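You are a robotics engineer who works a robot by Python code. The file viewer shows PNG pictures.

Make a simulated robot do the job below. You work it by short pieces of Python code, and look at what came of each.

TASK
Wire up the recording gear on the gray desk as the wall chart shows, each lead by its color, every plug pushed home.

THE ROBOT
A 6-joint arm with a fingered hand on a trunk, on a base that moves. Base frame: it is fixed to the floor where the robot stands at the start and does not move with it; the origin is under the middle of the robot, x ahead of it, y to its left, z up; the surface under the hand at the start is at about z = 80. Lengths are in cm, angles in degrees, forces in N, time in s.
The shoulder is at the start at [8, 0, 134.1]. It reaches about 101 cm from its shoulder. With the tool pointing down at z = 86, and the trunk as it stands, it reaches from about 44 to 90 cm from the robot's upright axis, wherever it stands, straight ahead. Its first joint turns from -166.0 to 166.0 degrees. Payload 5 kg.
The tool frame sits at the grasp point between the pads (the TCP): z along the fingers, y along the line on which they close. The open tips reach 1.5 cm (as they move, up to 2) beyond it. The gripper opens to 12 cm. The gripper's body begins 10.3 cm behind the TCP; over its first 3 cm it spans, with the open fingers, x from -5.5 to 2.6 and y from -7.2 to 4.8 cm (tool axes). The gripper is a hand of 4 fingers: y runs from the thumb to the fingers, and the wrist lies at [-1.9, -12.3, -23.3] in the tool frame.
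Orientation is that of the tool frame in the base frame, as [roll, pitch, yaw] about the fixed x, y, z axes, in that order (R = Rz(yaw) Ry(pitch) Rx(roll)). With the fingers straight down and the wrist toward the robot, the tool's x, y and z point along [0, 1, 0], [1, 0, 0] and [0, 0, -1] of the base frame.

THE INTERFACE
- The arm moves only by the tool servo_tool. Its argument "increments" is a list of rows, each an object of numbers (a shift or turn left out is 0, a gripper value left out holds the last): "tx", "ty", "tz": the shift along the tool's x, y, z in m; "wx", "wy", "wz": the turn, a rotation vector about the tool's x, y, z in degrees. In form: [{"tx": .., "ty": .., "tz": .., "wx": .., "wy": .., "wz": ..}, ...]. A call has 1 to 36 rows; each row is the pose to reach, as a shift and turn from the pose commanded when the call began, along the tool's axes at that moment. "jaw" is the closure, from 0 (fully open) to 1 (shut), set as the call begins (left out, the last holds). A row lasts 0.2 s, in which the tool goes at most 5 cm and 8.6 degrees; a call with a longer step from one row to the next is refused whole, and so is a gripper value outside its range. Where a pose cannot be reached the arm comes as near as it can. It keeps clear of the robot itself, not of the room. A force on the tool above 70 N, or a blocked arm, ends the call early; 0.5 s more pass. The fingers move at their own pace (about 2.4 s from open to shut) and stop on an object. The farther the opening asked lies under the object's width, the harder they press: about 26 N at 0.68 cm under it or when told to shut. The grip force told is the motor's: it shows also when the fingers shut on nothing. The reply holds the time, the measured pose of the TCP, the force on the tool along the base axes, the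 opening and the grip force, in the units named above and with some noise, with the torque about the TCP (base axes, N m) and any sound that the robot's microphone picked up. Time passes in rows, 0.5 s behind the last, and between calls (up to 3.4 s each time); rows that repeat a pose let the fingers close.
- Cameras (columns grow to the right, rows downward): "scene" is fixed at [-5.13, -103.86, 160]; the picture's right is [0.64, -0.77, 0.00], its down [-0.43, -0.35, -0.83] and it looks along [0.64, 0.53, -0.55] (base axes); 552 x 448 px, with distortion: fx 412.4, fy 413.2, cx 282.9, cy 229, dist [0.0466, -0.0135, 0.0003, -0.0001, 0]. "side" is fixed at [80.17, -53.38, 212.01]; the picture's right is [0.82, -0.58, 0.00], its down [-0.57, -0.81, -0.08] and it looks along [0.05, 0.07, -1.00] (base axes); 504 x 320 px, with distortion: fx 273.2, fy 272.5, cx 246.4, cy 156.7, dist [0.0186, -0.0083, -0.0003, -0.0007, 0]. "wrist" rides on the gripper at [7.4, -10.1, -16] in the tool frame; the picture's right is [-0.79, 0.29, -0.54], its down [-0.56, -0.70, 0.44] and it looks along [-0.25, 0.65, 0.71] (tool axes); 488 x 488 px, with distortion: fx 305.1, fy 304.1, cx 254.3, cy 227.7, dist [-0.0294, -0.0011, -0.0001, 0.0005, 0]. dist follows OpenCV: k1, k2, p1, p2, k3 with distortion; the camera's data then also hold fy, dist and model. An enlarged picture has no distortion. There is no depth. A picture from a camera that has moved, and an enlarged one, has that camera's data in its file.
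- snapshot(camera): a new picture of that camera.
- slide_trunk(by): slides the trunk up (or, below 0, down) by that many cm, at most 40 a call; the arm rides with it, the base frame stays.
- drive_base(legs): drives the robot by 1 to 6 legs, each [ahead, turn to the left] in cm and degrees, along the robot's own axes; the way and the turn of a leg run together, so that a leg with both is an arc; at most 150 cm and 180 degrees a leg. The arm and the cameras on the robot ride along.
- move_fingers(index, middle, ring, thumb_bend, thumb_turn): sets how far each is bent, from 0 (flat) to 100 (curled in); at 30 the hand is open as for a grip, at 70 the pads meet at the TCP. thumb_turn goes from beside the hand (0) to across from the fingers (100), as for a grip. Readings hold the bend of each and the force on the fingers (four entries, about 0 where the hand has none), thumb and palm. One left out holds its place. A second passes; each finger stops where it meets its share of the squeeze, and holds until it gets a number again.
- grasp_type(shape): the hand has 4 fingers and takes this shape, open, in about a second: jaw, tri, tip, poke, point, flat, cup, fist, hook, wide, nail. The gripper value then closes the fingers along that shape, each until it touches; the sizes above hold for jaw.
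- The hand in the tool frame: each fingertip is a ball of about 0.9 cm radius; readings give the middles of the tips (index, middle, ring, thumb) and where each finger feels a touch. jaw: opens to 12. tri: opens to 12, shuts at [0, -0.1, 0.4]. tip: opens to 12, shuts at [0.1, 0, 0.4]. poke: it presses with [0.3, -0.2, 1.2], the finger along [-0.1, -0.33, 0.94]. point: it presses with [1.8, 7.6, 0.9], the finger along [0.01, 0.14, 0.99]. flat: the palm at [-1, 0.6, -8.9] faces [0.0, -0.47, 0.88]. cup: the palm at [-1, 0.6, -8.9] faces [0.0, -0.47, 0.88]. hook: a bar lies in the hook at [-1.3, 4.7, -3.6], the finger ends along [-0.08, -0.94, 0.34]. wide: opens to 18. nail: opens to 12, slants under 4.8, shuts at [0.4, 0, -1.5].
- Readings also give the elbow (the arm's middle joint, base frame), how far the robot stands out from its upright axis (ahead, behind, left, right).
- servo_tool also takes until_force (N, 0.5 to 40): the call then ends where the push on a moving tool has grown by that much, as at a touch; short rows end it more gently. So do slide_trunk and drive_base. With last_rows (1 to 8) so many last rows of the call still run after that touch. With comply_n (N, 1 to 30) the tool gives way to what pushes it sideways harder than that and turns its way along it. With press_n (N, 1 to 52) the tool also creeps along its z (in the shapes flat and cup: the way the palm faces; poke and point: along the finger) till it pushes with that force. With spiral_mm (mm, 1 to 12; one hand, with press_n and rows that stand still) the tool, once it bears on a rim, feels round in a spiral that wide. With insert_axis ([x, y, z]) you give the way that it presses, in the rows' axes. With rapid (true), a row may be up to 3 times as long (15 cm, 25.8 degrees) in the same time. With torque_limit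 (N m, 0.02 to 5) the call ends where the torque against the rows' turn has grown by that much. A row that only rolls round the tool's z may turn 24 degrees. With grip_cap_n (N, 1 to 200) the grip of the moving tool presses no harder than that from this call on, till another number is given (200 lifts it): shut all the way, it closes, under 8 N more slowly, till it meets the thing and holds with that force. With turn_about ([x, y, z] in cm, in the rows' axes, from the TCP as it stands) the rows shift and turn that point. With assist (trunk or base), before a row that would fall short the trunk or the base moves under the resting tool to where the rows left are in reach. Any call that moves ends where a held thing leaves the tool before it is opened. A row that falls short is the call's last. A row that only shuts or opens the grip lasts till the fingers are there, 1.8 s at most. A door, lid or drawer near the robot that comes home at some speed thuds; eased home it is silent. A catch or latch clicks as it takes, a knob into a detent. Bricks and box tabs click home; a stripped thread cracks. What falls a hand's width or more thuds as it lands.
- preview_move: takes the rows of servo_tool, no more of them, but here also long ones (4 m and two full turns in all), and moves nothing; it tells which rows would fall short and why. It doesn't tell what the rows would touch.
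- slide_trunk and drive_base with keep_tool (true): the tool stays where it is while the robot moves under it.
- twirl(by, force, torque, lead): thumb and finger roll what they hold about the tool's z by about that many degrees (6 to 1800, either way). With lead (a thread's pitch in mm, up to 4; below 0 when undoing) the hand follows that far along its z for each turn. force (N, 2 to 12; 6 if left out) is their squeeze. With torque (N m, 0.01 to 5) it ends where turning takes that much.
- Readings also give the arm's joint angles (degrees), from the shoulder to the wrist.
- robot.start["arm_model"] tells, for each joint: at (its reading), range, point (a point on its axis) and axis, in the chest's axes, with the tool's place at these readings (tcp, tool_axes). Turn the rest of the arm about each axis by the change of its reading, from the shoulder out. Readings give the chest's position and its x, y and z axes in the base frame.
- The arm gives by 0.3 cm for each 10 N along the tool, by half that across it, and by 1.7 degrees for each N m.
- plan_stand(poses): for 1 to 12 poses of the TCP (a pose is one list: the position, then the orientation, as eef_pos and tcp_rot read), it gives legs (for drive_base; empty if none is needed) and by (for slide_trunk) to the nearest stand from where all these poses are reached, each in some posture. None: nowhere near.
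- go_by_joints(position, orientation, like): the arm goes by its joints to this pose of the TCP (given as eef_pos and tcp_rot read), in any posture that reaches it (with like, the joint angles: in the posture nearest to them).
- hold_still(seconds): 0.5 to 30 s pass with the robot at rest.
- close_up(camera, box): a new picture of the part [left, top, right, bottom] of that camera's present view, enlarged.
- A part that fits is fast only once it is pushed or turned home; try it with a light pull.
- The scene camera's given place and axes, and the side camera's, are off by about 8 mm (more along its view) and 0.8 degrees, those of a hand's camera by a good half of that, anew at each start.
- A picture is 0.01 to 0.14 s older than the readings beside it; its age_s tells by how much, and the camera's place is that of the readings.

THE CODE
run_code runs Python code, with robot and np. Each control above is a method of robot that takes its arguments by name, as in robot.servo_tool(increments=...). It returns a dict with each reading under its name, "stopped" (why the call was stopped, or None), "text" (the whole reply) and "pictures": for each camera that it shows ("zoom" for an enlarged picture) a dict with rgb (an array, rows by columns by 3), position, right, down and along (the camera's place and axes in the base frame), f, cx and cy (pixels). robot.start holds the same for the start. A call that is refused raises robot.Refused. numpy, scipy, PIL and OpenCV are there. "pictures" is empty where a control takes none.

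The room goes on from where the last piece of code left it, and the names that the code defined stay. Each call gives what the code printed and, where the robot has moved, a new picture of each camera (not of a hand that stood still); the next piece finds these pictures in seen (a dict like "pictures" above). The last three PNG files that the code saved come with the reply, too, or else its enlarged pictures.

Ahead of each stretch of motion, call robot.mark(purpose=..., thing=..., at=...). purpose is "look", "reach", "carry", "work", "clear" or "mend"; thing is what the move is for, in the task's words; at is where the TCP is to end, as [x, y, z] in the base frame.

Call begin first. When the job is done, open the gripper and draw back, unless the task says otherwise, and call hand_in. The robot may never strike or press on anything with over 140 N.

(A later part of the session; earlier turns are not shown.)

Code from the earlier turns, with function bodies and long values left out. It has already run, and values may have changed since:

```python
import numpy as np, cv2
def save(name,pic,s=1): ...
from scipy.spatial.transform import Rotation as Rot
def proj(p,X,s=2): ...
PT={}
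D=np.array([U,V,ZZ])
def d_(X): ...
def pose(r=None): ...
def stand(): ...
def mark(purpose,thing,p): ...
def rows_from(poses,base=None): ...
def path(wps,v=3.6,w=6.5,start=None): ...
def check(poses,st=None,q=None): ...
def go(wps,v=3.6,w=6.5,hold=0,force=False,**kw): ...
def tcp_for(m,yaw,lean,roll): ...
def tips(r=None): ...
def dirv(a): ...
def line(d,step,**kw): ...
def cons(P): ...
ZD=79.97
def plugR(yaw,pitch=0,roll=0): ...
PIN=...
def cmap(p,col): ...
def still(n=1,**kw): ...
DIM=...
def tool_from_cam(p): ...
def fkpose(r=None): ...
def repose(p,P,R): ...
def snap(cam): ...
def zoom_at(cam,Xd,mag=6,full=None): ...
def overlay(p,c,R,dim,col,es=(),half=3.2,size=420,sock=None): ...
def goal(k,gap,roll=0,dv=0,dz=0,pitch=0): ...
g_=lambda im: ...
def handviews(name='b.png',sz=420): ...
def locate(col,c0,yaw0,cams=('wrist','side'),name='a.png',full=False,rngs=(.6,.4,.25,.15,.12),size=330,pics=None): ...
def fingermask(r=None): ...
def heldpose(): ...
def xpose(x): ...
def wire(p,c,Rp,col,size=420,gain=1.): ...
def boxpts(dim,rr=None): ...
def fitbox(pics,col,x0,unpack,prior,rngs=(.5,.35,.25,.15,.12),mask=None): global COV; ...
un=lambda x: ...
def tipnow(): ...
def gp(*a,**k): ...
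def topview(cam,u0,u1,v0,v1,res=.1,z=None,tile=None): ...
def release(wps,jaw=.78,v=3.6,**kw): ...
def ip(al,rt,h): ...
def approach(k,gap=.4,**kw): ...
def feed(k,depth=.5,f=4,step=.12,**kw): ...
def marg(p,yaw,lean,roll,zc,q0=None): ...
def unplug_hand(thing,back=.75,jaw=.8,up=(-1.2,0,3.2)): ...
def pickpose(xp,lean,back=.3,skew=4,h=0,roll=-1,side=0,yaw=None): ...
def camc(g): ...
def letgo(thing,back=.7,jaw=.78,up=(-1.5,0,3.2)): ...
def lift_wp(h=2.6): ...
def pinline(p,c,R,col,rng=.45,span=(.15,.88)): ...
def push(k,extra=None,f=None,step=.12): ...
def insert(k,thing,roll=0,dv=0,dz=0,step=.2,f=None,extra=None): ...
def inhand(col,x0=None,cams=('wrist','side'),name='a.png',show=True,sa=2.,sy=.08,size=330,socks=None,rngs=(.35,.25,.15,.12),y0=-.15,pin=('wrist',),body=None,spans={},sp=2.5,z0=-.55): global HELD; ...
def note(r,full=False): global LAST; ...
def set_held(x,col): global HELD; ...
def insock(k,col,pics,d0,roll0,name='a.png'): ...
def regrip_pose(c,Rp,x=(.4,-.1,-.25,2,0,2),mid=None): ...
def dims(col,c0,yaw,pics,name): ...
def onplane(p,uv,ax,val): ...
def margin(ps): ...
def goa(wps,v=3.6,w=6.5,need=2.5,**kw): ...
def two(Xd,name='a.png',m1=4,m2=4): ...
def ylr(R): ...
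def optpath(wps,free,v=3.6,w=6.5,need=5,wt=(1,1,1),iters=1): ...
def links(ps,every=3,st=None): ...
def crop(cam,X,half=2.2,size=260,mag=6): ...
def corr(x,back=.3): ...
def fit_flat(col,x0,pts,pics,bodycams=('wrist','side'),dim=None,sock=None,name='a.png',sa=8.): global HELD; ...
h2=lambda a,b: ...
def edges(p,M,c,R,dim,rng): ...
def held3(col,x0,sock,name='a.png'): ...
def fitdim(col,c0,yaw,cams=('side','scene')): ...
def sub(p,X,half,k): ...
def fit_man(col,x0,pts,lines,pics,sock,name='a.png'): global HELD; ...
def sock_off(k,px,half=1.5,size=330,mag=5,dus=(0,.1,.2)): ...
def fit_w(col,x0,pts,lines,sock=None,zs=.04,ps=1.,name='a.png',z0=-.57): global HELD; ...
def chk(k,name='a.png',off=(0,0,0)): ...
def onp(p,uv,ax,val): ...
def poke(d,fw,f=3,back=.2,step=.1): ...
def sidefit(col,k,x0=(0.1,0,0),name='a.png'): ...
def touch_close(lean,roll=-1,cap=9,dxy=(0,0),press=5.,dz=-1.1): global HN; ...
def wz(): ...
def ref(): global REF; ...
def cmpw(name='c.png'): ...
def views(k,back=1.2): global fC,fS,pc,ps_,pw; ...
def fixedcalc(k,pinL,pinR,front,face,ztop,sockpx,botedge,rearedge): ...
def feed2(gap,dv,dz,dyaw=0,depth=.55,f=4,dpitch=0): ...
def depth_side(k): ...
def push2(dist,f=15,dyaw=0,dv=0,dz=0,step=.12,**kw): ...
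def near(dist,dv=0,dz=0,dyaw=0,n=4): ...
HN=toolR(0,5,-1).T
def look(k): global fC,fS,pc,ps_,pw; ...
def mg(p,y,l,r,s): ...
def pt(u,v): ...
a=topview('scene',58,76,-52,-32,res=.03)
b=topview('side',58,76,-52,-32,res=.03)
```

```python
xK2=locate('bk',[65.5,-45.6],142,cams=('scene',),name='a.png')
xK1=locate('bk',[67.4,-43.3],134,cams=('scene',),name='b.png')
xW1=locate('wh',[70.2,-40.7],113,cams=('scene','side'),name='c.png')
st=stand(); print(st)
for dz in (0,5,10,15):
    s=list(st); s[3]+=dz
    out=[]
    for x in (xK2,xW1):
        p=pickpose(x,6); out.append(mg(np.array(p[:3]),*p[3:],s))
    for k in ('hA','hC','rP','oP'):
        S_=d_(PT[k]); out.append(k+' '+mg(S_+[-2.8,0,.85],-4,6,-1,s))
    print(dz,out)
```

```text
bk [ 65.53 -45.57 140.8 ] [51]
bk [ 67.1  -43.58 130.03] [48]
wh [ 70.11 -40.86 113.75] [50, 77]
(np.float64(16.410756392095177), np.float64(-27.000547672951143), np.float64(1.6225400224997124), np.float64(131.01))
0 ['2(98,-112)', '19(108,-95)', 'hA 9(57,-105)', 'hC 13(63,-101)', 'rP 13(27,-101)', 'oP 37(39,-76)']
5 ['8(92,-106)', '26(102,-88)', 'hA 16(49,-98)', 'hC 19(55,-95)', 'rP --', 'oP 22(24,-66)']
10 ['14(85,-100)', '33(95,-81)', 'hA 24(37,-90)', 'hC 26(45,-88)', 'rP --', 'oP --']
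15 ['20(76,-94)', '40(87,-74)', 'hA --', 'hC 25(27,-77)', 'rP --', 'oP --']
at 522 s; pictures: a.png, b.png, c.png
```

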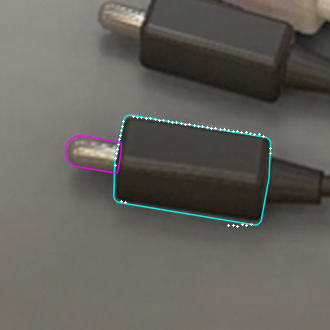

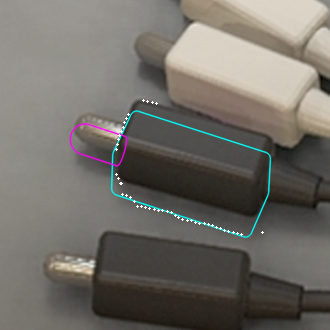

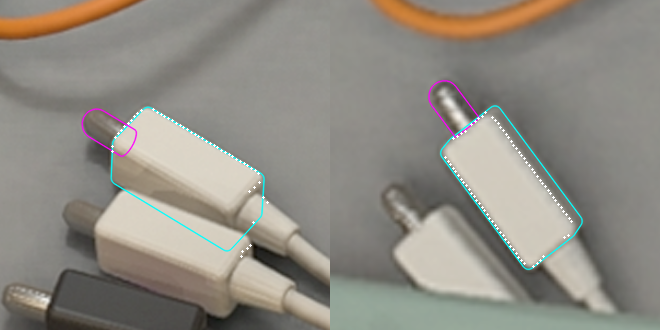

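```python
r=letgo('teal lead',back=.55,jaw=.74,up=(-3.0,0,2.6))
r=note(robot.slide_trunk(by=4.5))
xK2=np.array([65.6,-45.5,142.])
pk=pickpose(xK2,6,back=.3,h=2.2); print(np.round(pk,2))
P,R=pose()
W=[(82,-55,92,45,8,-1),(70,-47.5,88.5,118,6,-1),pk]
ps=path(W); check(ps); links(ps)
```

```text
t522 p[ 92.02 -59.95  84.41] ylr[-2.5  9.2 -1.9] F[-1.4 -3.3 -1.3] w1.6 g26 | touch: [[0.13, 1.13, 0.44], -, -, [0.06, -0.97, 0.26]]
n 6 margin 28 [ 20.  40.  68. -35. -87.  72.] err 0.00 maxdq 4 elbow z 102 end [ 20.  40.  68. -35. -87.  72.]
t525 p[ 89.05 -59.89  87.06] ylr[-2.4  9.1 -1.8] F[-0.6 -0.   0. ] w3.3 g0
t526 p[ 89.07 -60.07  91.53] ylr[-2.4  9.1 -1.8] F[ 0.8 -0.4 -0.4] w3.3 g0
[ 66.01 -45.71  83.6  138.     6.    -1.  ]
n 24 margin 4 [  42.   16.   96.   41. -111.  -71.] err 0.01 maxdq 7 elbow z 97 end [  42.   16.   96.   41. -111.  -71.]
0 [ 89. -60.  92.] [-1.  9. -2.] [ 20.  40.  69. -34. -87.  70.] elb [ 52. -36. 106.] wr [ 83. -47. 114.] cam [ 94. -49. 108.]
3 [ 86. -58.  92.] [17.  9. -1.] [ 23.  32.  85. -25. -85.  50.] elb [ 47. -36. 103.] wr [ 77. -47. 114.] cam [ 88. -46. 109.]
6 [ 83. -56.  92.] [36.  8. -1.] [ 27.  26.  96. -12. -84.  29.] elb [ 44. -36. 100.] wr [ 72. -49. 115.] cam [ 81. -45. 109.]
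9 [ 80. -54.  92.] [55.  8. -1.] [ 31.  22. 102.   3. -85.   9.] elb [ 41. -36.  99.] wr [ 67. -51. 115.] cam [ 75. -44. 109.]
12 [ 77. -52.  91.] [74.  7. -1.] [ 35.  19. 105.  16. -89. -11.] elb [ 39. -36.  98.] wr [ 64. -53. 114.] cam [ 69. -44. 108.]
15 [ 74. -50.  90.] [93.  6. -1.] [ 39.  18. 105.  28. -95. -29.] elb [ 38. -37.  98.] wr [ 62. -55. 113.] cam [ 64. -45. 107.]
18 [ 71. -48.  89.] [112.   6.  -1.] [  41.   18.  103.   37. -102.  -46.] elb [ 37. -37.  98.] wr [ 61. -57. 112.] cam [ 59. -47. 106.]
21 [ 67. -46.  86.] [132.   6.  -1.] [  42.   17.   98.   41. -109.  -64.] elb [ 36. -37.  97.] wr [ 61. -58. 108.] cam [ 56. -49. 102.]
23 [ 66. -46.  84.] [138.   6.  -1.] [  42.   16.   96.   41. -111.  -71.] elb [ 36. -37.  97.] wr [ 61. -58. 106.] cam [ 55. -50. 100.]
at 526 s; pictures: scene, wrist, side
```

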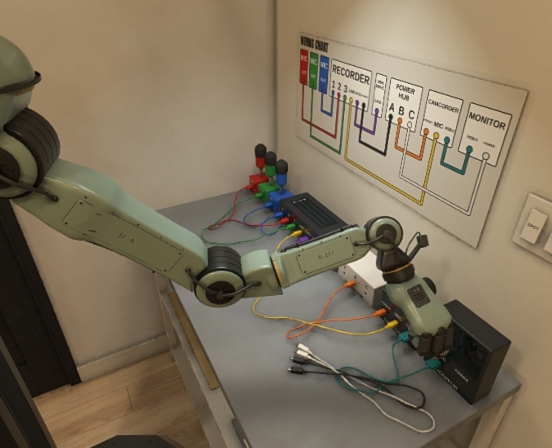

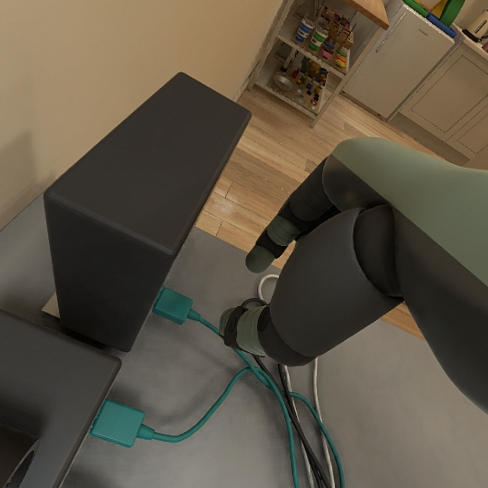

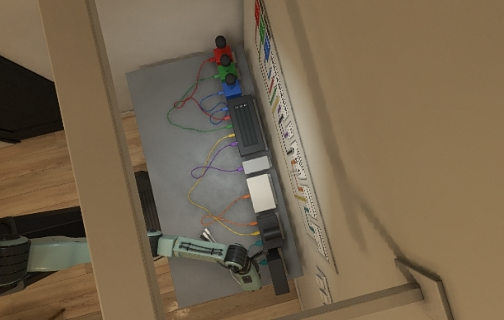

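```python
pk=pickpose(xK2,6,back=.3,h=1.3)
mark('reach','black lead, first plug',pickpose(xK2,6,back=.3)[:3])
W=[(82,-55,91.5,45,8,-1),(69.5,-47.3,87,118,6,-1),pk]
r=goa(W,jaw=.80)
a,b=tips(); print(a.round(2),b.round(2))
pw=zoom_at('wrist',[66.5,-44.5,80.6],3); save('b.png',g_(pw['rgb']))
xK2=locate('bk',xK2[:2],xK2[2],cams=('wrist','scene'),size=420,rngs=(.35,.25,.15,.12))
```

```text
n 24 margin 5 [  42.   16.   95.   41. -110.  -72.] err 0.01 maxdq 7 elbow z 97 end [  42.   16.   95.   41. -110.  -72.]
t531 p[ 66.02 -45.53  82.6 ] ylr[138.1   6.   -1.2] F[0.4 0.3 0.9] w2.5 g0
[ 67.14 -43.85  82.33] [ 64.47 -47.15  82.18]
bk [ 65.18 -45.59 134.95] [20, 3]
at 531 s; pictures: scene, wrist, side, b.png, a.png
```

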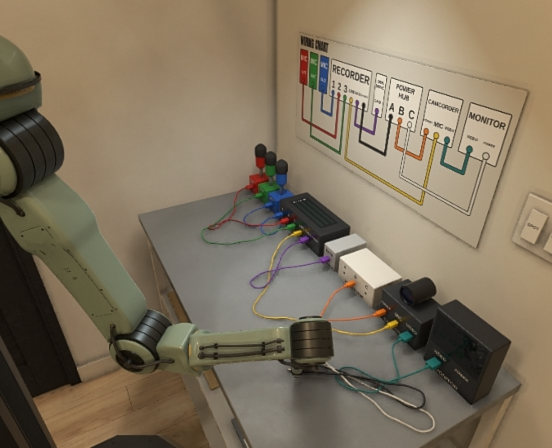

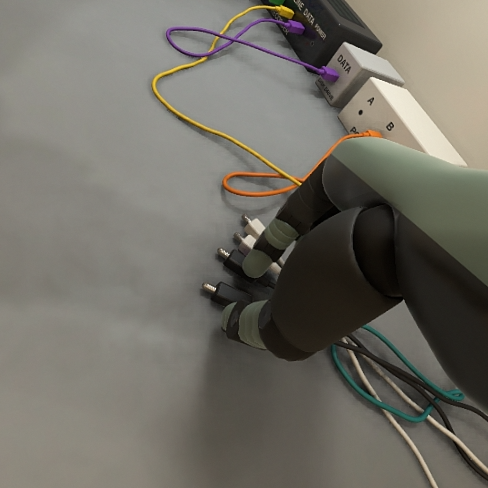

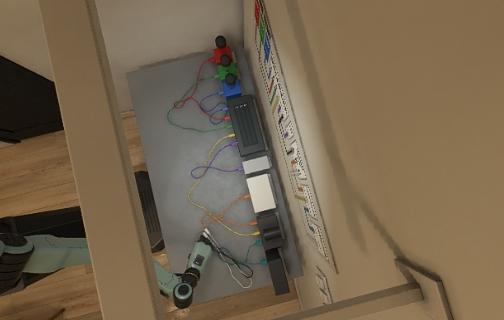

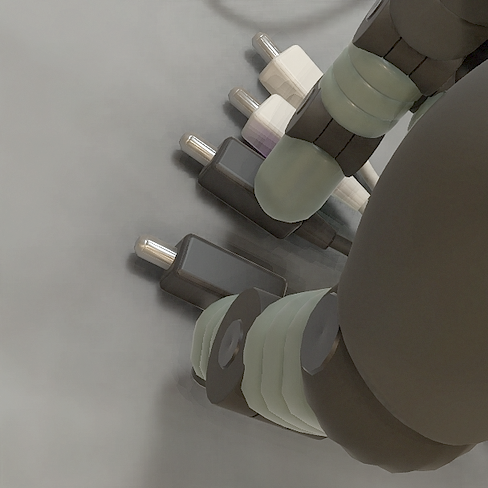

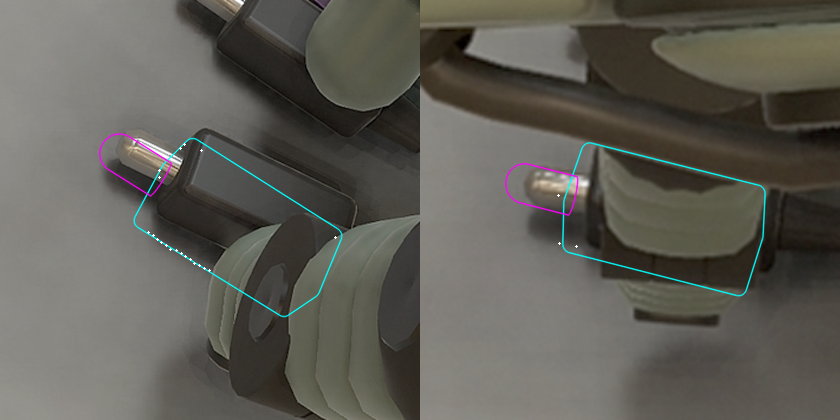

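```python
def unp(p,uv,z):
    from scipy.optimize import least_squares
    f=lambda x: proj(p,np.array([[x[0],x[1],z]])@D,1)[0]-np.array(uv,float)
    return least_squares(f,pose()[0][:2]).x
def wire(p,c,Rp,col,im,sc=1,color=(0,255,255)):
    L,Wd,H=DIM[col]; pl,pd,_=PIN[col]
    def pt(x): return tuple(((proj(p,np.array([c+Rp@np.array(x)])@D,1)[0]+.5)*sc*16-8).round().astype(int).tolist())
    cs=[(a*L/2,b*Wd/2,h*H/2) for a in(-1,1) for b in(-1,1) for h in(-1,1)]
    for i,A in enumerate(cs):
        for B in cs[i+1:]:
            if sum(x!=y for x,y in zip(A,B))==1: cv2.line(im,pt(A),pt(B),color,1,cv2.LINE_AA,4)
    cv2.line(im,pt((L/2,0,0)),pt((L/2+pl,0,0)),(255,0,255),1,cv2.LINE_AA,4)
    return im
def showw(p,xs,sc=2,name='a.png',gam=.7):
    im=cv2.resize((255*(p['rgb']/255.)**gam).astype(np.uint8),None,fx=sc,fy=sc,interpolation=cv2.INTER_CUBIC)
    for col,x in xs: wire(p,np.array([x[0],x[1],ZD+DIM[col][2]/2]),plugR(x[2]),col,im,sc)
    save(name,im)
pw=zoom_at('wrist',[66.,-44.5,80.6],4.5)
showw(pw,[('bk',[65.6,-45.5,142]),('bk',[67.4,-43.3,134])])
```

```text
at 531 s; pictures: a.png
```

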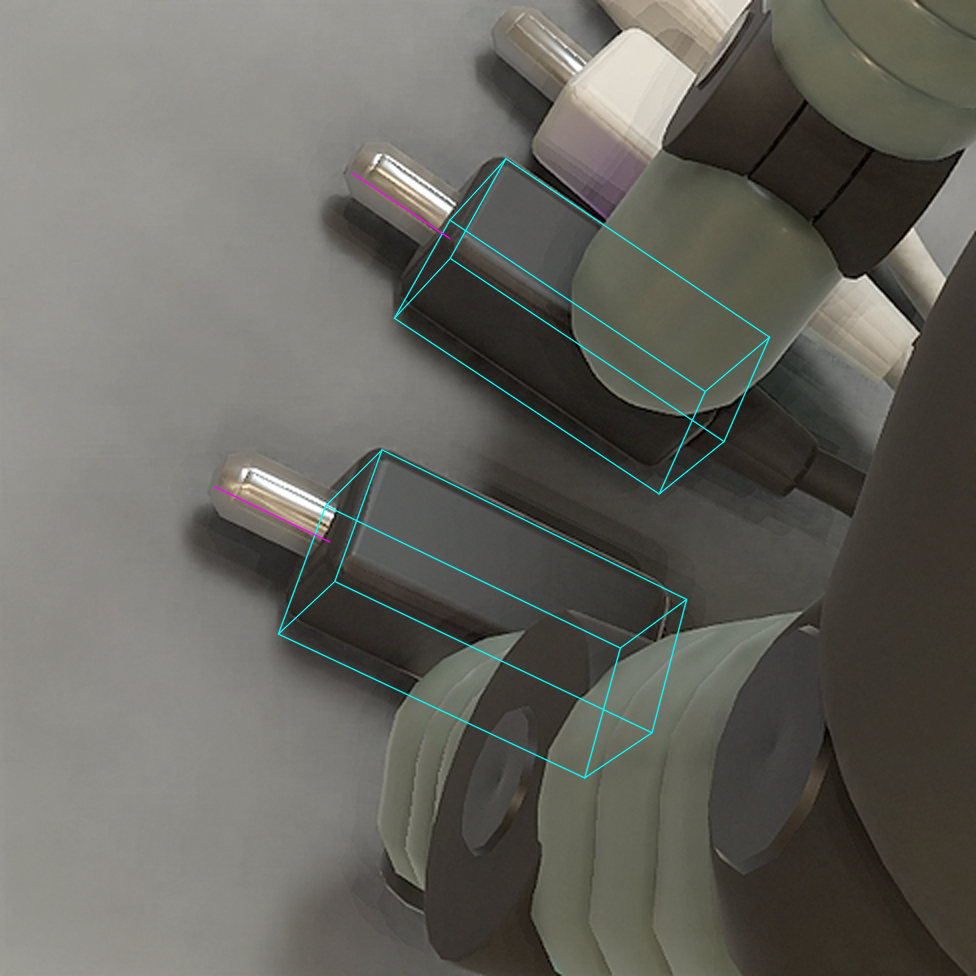

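```python
xK2=np.array([65.62,-45.45,142.]); n=np.r_[dirv(52)]
dxy=np.array(corr(xK2,.35))-.30*n[:2]; print(dxy)
P,R=pose()
ps=[(P+np.r_[dxy*k,-.22*k],R) for k in (.4,.8,1)]
r=note(robot.servo_tool(increments=rows_from(ps),jaw=.86))
a,b=tips(); print([((q[:2]-xK2[:2])@n[:2]).round(2) for q in (a,b)],a.round(2),b.round(2))
ok=touch_close(6,dz=-1.6); print(ok)
pw=zoom_at('wrist',[66.,-44.5,80.6],4.5)
showw(pw,[('bk',xK2),('bk',[67.42,-43.22,134])],sc=1.5)
```

```text
[-0.1 -0.4]
t532 p[ 65.82 -46.06  82.53] ylr[138.    6.   -1.1] F[-0.3 -0.4 -0.4] w1.6 g0
[np.float64(1.37), np.float64(-2.18)] [ 66.74 -44.59  82.05] [ 64.53 -47.37  82.2 ]
t534 p[ 66.01 -45.99  81.49] ylr[138.    6.   -1.1] F[0.6 0.2 1. ] w1.9 g0 STOP:force | touch: [-, -, -, [-0.7, -2.12, 1.39]]
tips [ 66.93 -44.52  81.01] [ 64.7  -47.37  81.11]
t536 p[ 65.92 -46.13  81.42] ylr[138.   6.  -1.] F[-0.2 -1.2  4.7] w1.0 g9 | touch: [[0.14, 0.66, 0.51], -, -, [0.0, -1.01, 0.73]]
True
at 537 s; pictures: scene, wrist, side, a.png
```

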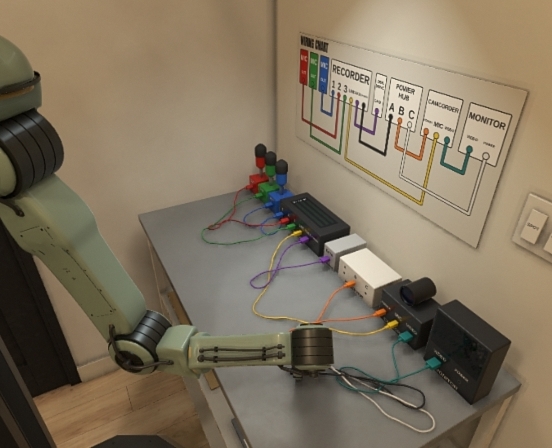

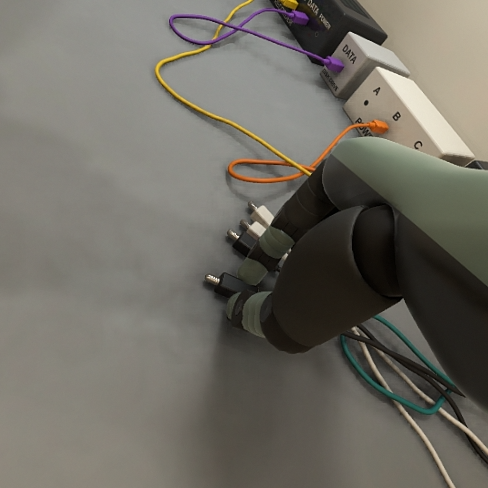

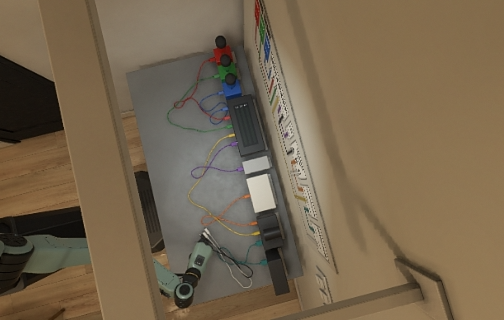

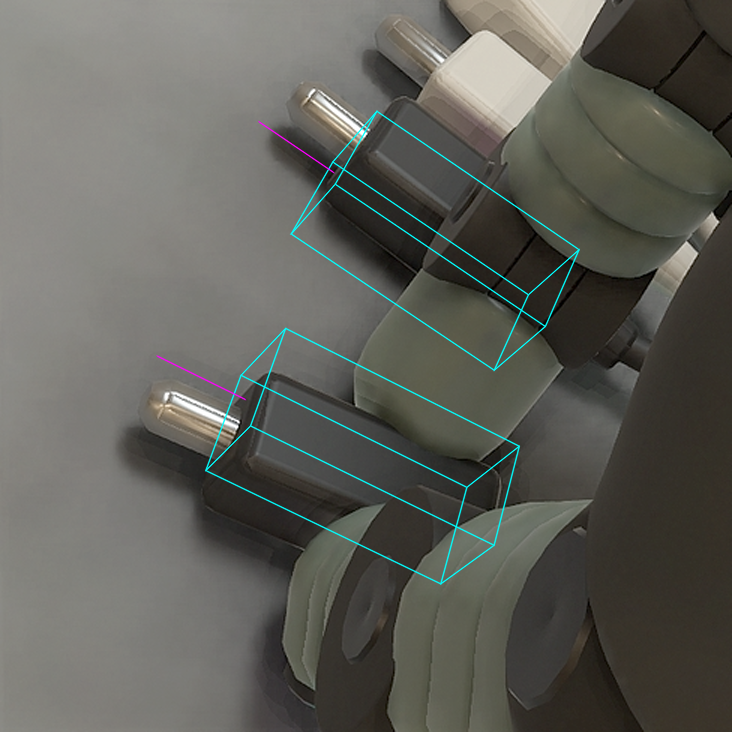

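```python
z=ZD+.57
A=unp(pw,np.array([142,399])/1.5,z); B=unp(pw,np.array([236,441])/1.5,z)
C=unp(pw,np.array([280,372])/1.5,ZD+1.12); E=unp(pw,np.array([492,464])/1.5,ZD+1.12)
print(A,B,C,E,np.degrees(np.arctan2(*(A-B)[::-1])),np.degrees(np.arctan2(*(C-E)[::-1])),np.linalg.norm(C-E))
yw=143.5; c=A-dirv(yw)[:2]*(2.75/2+1.0); print(c)
showw(pw,[('bk',[c[0],c[1],yw])],sc=2)
```

```text
[ 63.47 -44.4 ] [ 64.3  -45.01] [ 64.71 -44.57] [ 66.71 -45.95] 144.10594447097344 145.43304659606784 2.4244967833685065
[ 65.38 -45.82]
at 537 s; pictures: a.png
```

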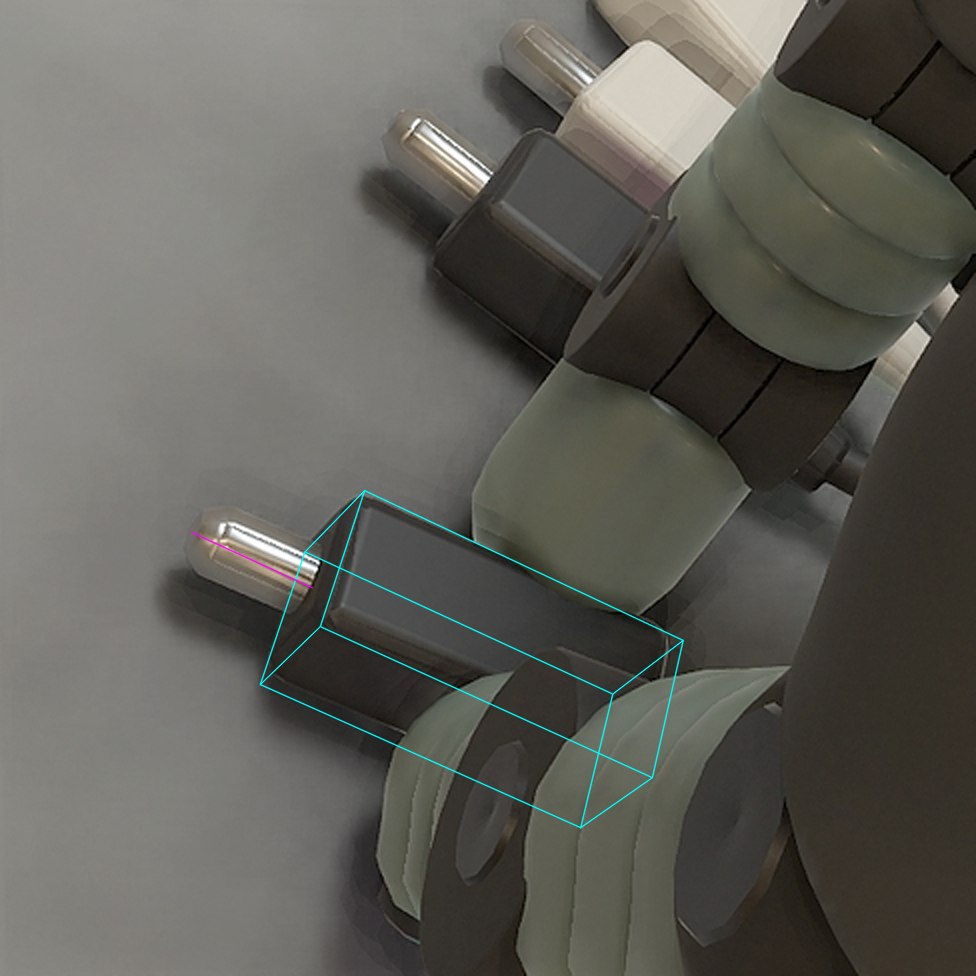

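```python
def held_from_desk(x,col):
    P,R=pose(); a,b=tips(); Rn=R@HN; c=np.array([x[0],x[1],ZD+.57]); Rp=plugR(x[2])
    e=Rot.from_matrix(Rn.T@Rp).as_euler('ZYX',degrees=True)*[1,-1,1]
    xx=np.r_[Rn.T@(c-(a+b)/2),e]; set_held(xx,col); print('held',xx.round(2)); return xx
xh=held_from_desk([65.38,-45.82,144],'bk'); ref()
g=goal('hA',2.0); print(np.round(g,2))
W=[lift_wp(2.6),(69,-43,88,112,8,-1),(78,-32,89,45,8,-1),(85.5,-25.2,86,3,7,-1),g]
ps=path(W); check(ps); links(ps)
```

```text
held [ 0.39  0.06 -0.53  5.99 -0.   -0.01]
[ 88.77 -24.34  84.32  -5.44   6.    -0.99]
n 25 margin 3 [  43.   17.   97.   42. -112.  -69.] err 0.00 maxdq 11 elbow z 95 end [ -13.   40.   58.  -39. -103.  104.]
0 [ 66. -46.  82.] [138.   6.  -1.] [  43.   16.   94.   41. -109.  -73.] elb [ 36. -37.  97.] wr [ 61. -58. 105.] cam [ 55. -50.  99.]
3 [ 68. -45.  87.] [124.   7.  -1.] [  41.   15.  104.   41. -108.  -54.] elb [ 35. -36.  97.] wr [ 60. -56. 110.] cam [ 56. -46. 104.]
6 [ 70. -42.  88.] [105.   8.  -1.] [ 36.  10. 112.  33. -98. -34.] elb [ 33. -33.  96.] wr [ 59. -50. 111.] cam [ 59. -40. 105.]
9 [ 72. -39.  89.] [85.  8. -1.] [ 26.   6. 118.  18. -89. -12.] elb [ 32. -30.  95.] wr [ 59. -43. 111.] cam [ 62. -33. 105.]
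12 [ 75. -36.  89.] [66.  8. -1.] [ 14.   5. 119.  -1. -86.  14.] elb [ 32. -28.  95.] wr [ 61. -35. 111.] cam [ 68. -27. 106.]
15 [ 78. -32.  89.] [46.  8. -1.] [  2.   9. 115. -20. -90.  40.] elb [ 35. -27.  96.] wr [ 65. -27. 112.] cam [ 74. -21. 106.]
18 [ 81. -29.  88.] [27.  8. -1.] [ -7.  16. 103. -34. -97.  63.] elb [ 39. -25.  97.] wr [ 70. -20. 111.] cam [ 81. -17. 105.]
21 [ 84. -26.  87.] [ 7.  7. -1.] [ -12.   27.   84.  -40. -104.   86.] elb [ 46. -22. 101.] wr [ 78. -14. 109.] cam [ 88. -15. 103.]
24 [ 89. -24.  84.] [-5.  6. -1.] [ -13.   40.   58.  -39. -103.  104.] elb [ 52. -20. 107.] wr [ 86. -11. 107.] cam [ 95. -14. 101.]
at 537 s; pictures: 1317_zoom.png
```

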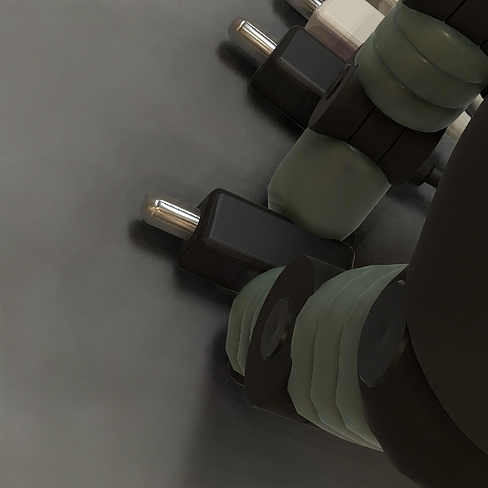

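```python
mark('carry','black lead plug to power hub socket A',g[:3])
r=go(W,v=3.2,w=6.5)
cmpw('c.png')
save('b.png',topview('scene',56,96,-74,-18,res=.06))
print(tipnow()-d_(PT['hA']))
```

```text
n 26 margin 3 [  43.   17.   96.   42. -112.  -70.] err 0.01 maxdq 11 elbow z 95 end [ -13.   40.   58.  -39. -103.  104.]
t542 p[ 88.9  -24.22  84.21] ylr[-5.7  6.  -1.2] F[ 0.2 -0.5  0.1] w0.8 g9 | touch: [[0.17, 0.64, 0.49], -, -, [0.15, -0.6, 0.37]]
[-1.86  0.09 -0.11]
at 542 s; pictures: scene, wrist, side, c.png, b.png
```

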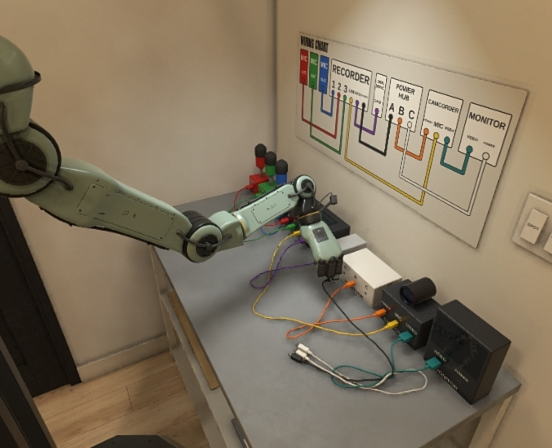

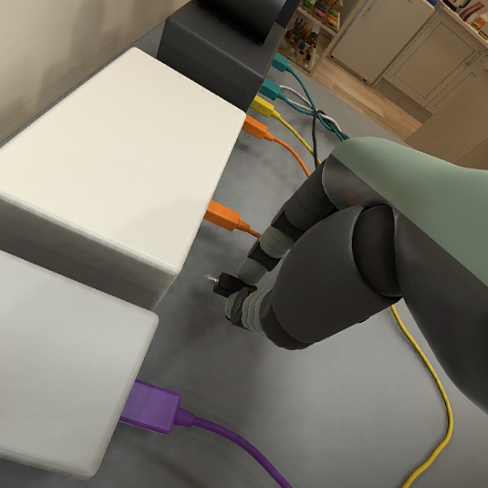

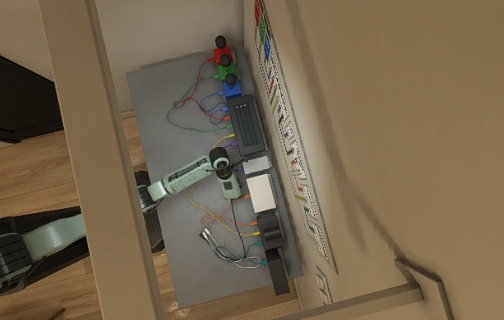

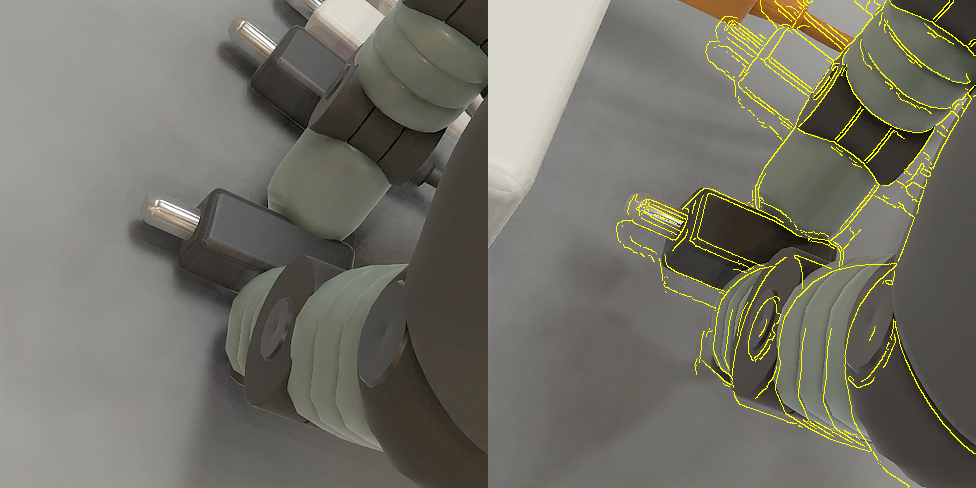

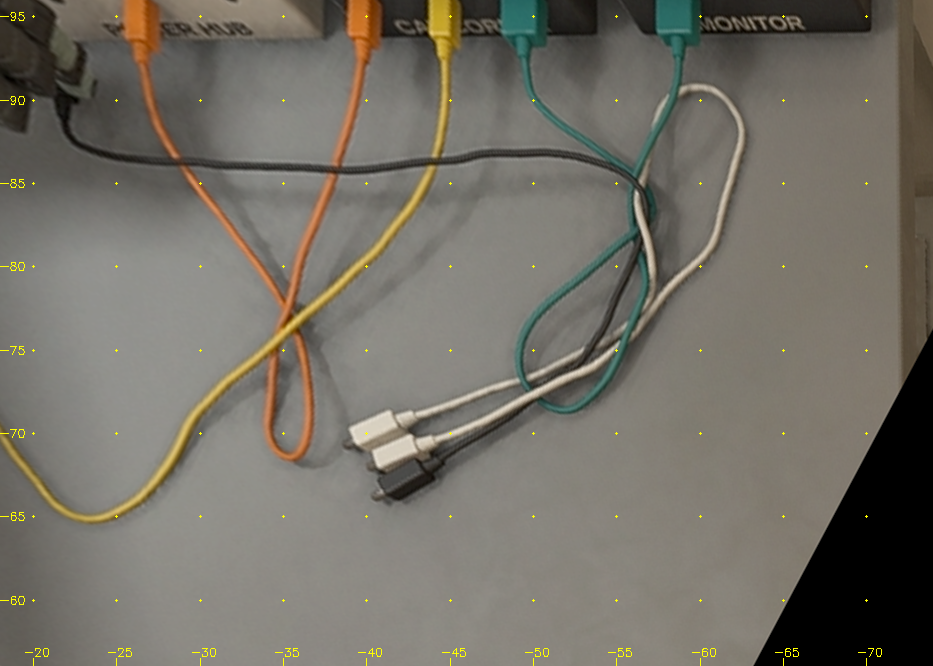

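```python
mark('work','black lead plug into power hub socket A',goal('hA',-1.0)[:3])
near(1.5,dv=.0,dz=.03)
look('hA')
```

```text
t543 p[ 90.32 -24.34  84.07] ylr[-5.6  6.  -1.2] F[-0.4 -0.7 -1.1] w0.8 g9 | touch: [[0.26, 0.6, 0.52], -, -, [0.22, -0.55, 0.34]]
tip-sock [-0.45 -0.03 -0.25]
at 543 s; pictures: scene, wrist, side, a.png
```

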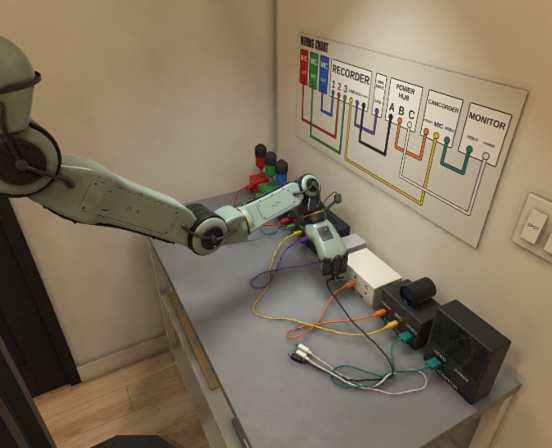

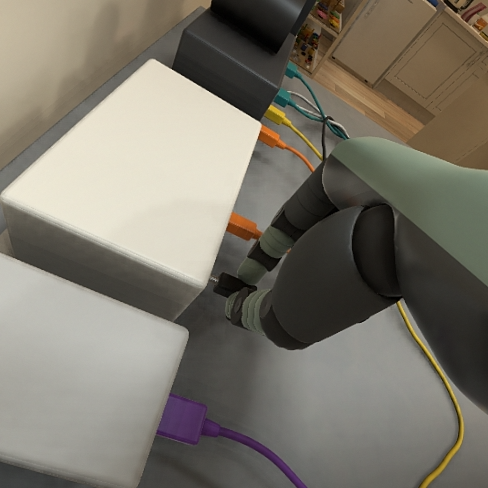

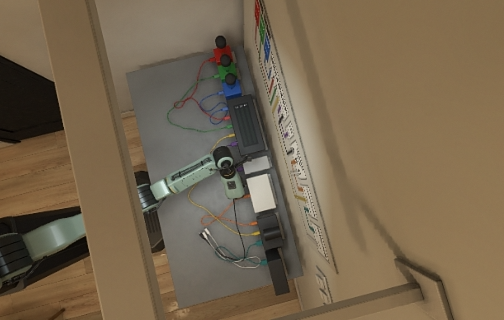

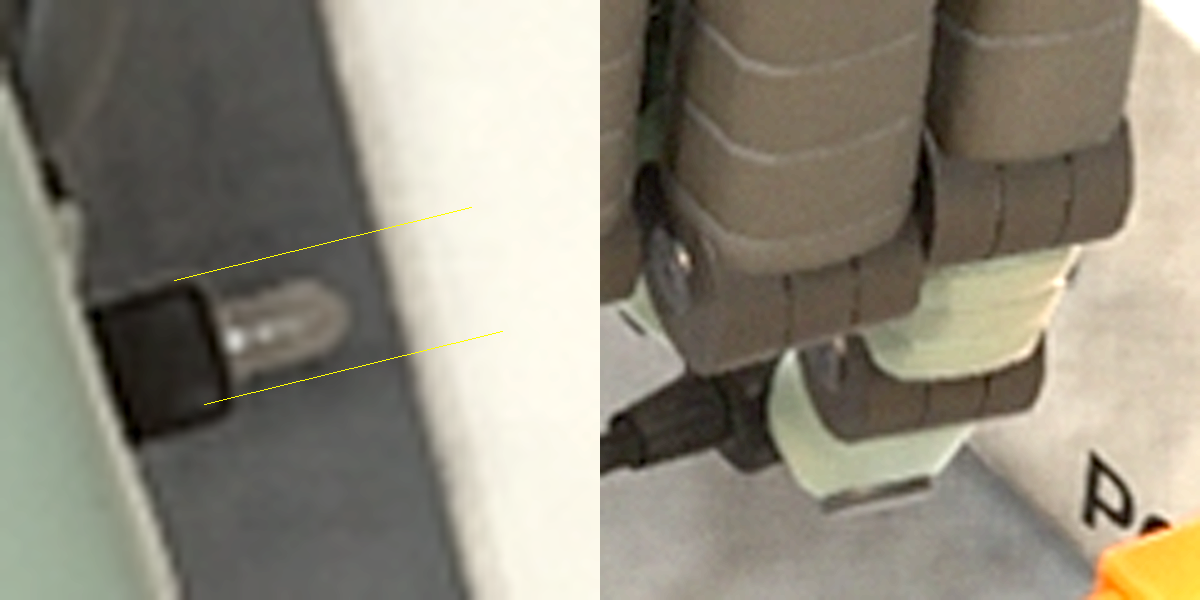

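```python
r=feed2(.42,.06,.12,f=4.5,depth=.65)
d=tipnow()-d_(PT['hA']); print(d)
if d[0]>.33:
    r=push2(1.0-d[0]+.75,f=15,grip_cap_n=200); print(tipnow()-d_(PT['hA']))
look('hA')
```

```text
t546 p[ 91.05 -24.07  84.4 ] ylr[-5.6  6.1 -1.2] F[-1.4 -0.5  0.1] w0.8 g8 STOP:force | touch: [[0.22, 0.67, 0.54], -, -, [0.09, -0.54, 0.39]]
[0.29 0.24 0.09]
tip-sock [0.29 0.24 0.09]
at 546 s; pictures: scene, wrist, side, a.png
```

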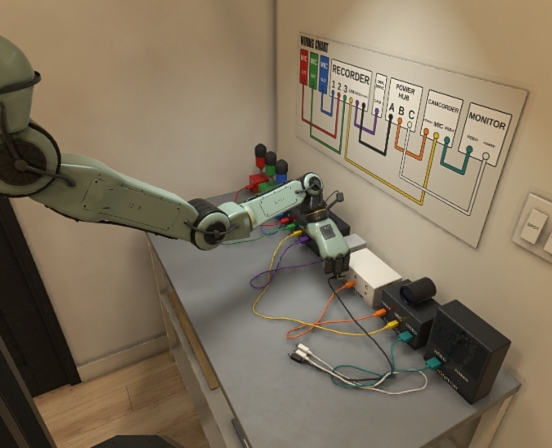

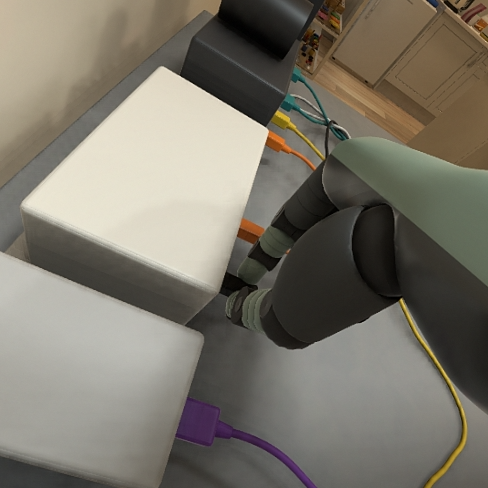

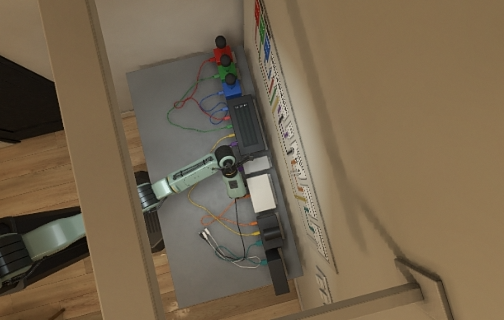

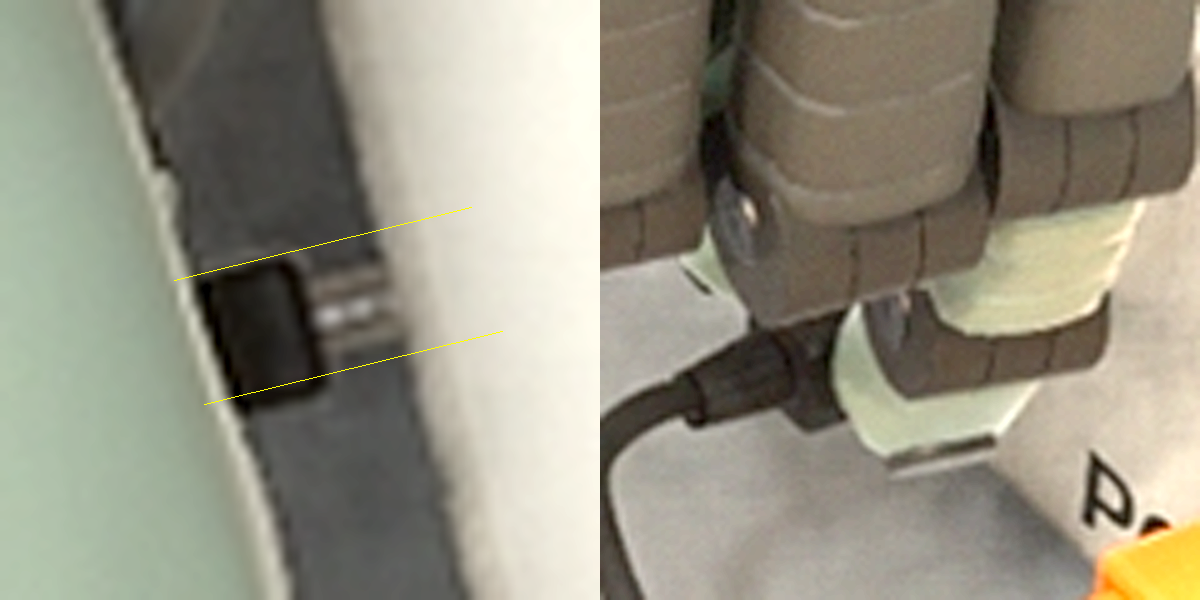

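```python
r=push2(1.35,f=15,grip_cap_n=200); print(tipnow()-d_(PT['hA']))
look('hA')
save('b.png',topview('scene',62,96,-68,-34,res=.04))
save('c.png',topview('side',62,96,-68,-34,res=.04))
```

```text
t548 p[ 92.01 -24.17  84.29] ylr[-5.9  5.8 -1.3] F[-11.1  -2.5   1. ] w0.8 g26 | touch: [[0.1, 0.67, 0.37], -, -, [-0.15, -0.41, 0.32]] | heard: snap
[ 1.24  0.12 -0.04]
tip-sock [ 1.24  0.12 -0.04]
at 549 s; pictures: scene, wrist, side, a.png, b.png, c.png
```

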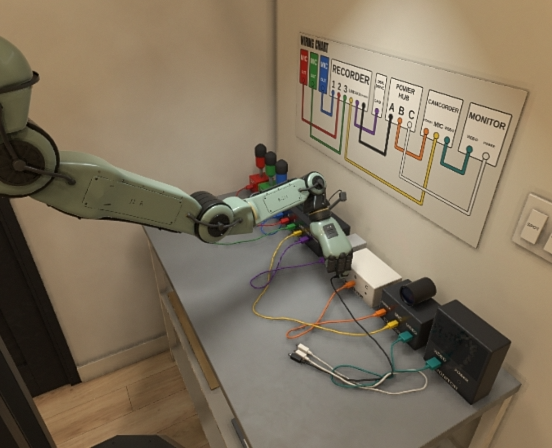

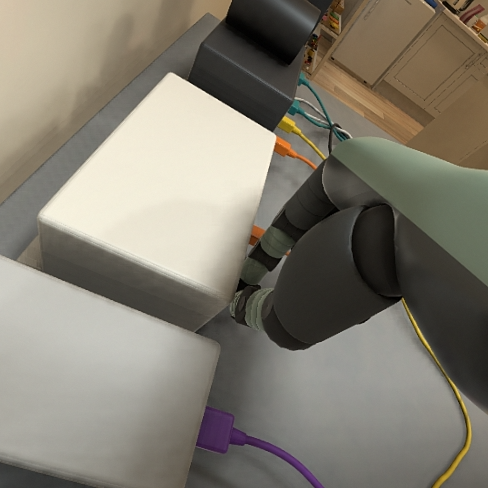

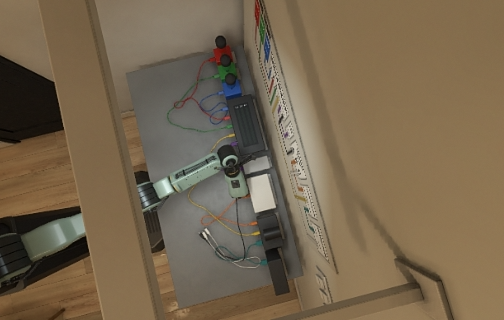

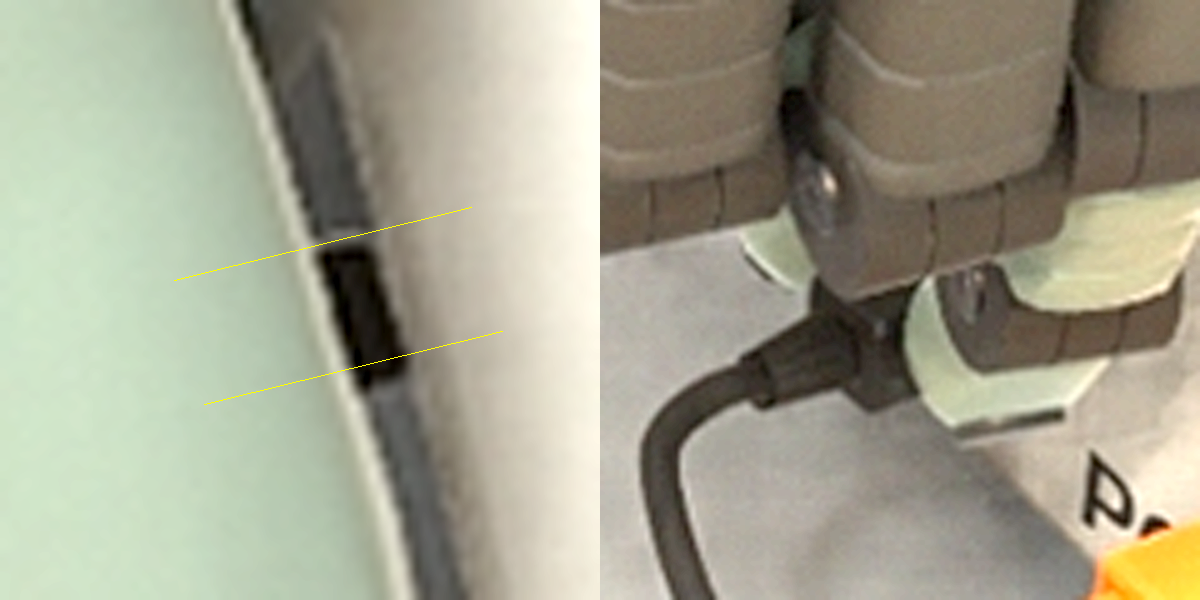

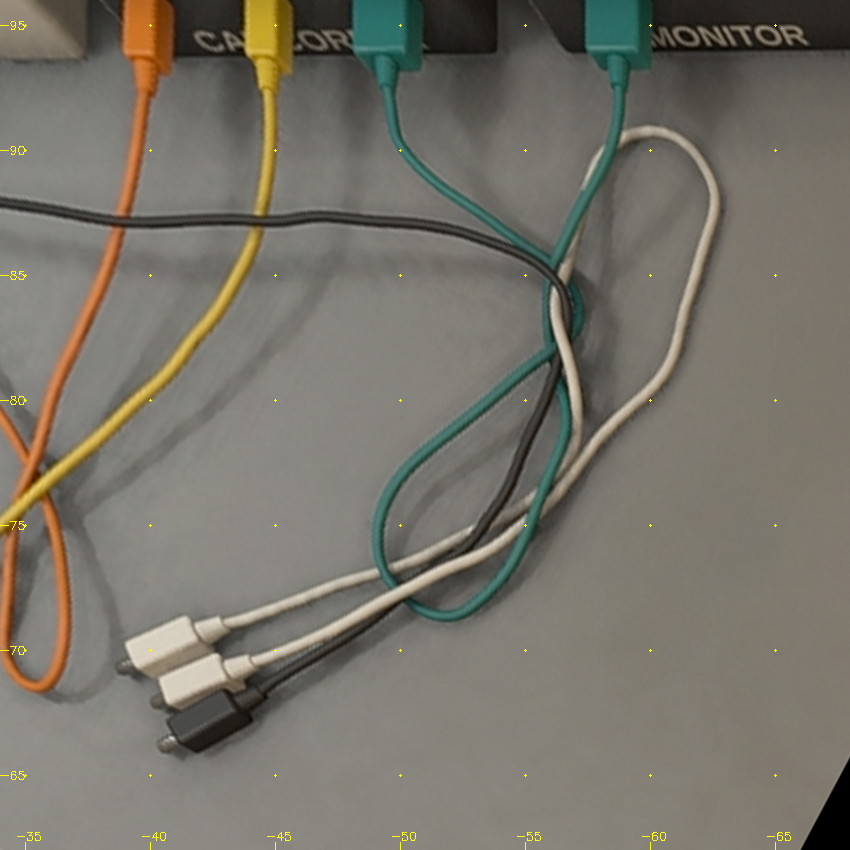

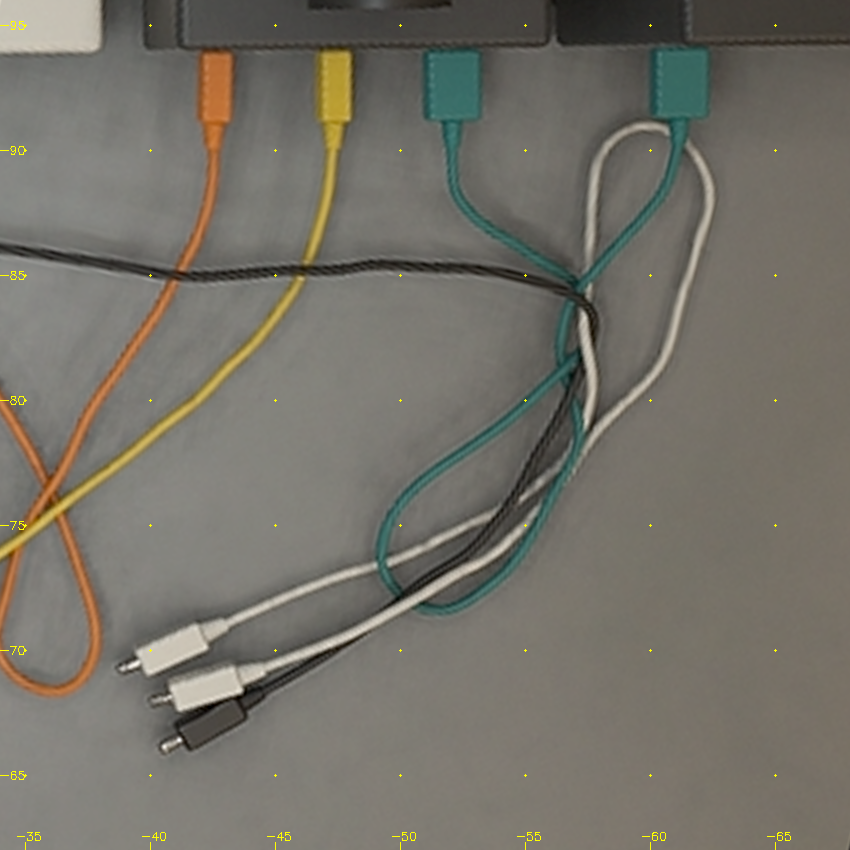

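```python
xW1=locate('wh',[70.1,-40.8],112,cams=('scene','side'),name='b.png')
r=letgo('black lead',back=.6,jaw=.80,up=(-2.6,0,2.8))
pk=pickpose(xW1,6,back=.15,h=1.6,side=-1.85)
mark('reach','white lead, first plug',pk[:3])
W=[(82,-29.5,89,40,8,-1),(74.5,-38,86.5,92,6,-1),pk]
r=goa(W)
a,b=tips(); print(a.round(2),b.round(2))
pw=zoom_at('wrist',[69.5,-41.3,80.6],3.5)
showw(pw,[('wh',xW1)],sc=1.6)
```

```text
wh [ 70.1  -40.87 113.94] [46, 77]
t549 p[ 91.78 -24.21  84.43] ylr[-5.6  6.  -1.2] F[-2. -1.  0.] w0.8 g26 | touch: [[0.21, 0.6, 0.42], -, -, [0.11, -0.53, 0.26]]
n 6 margin 9 [ -13.   41.   60.  -39. -106.  102.] err 0.01 maxdq 5 elbow z 107 end [ -13.   41.   60.  -39. -106.  102.]
t552 p[ 89.23 -24.22  87.03] ylr[-5.6  6.  -1.2] F[-0.1 -0.3 -0.2] w2.6 g0
n 20 margin 9 [ -13.   40.   62.  -40. -106.  100.] err 0.00 maxdq 9 elbow z 96 end [ 32.   9. 104.  32. -91. -42.]
t556 p[ 72.   -40.35  83.06] ylr[109.8   6.   -1.3] F[ 0.8  0.3 -0.1] w2.6 g0
[ 73.9  -39.43  82.67] [ 69.88 -41.13  82.7 ]
at 556 s; pictures: scene, wrist, side, b.png, a.png
```

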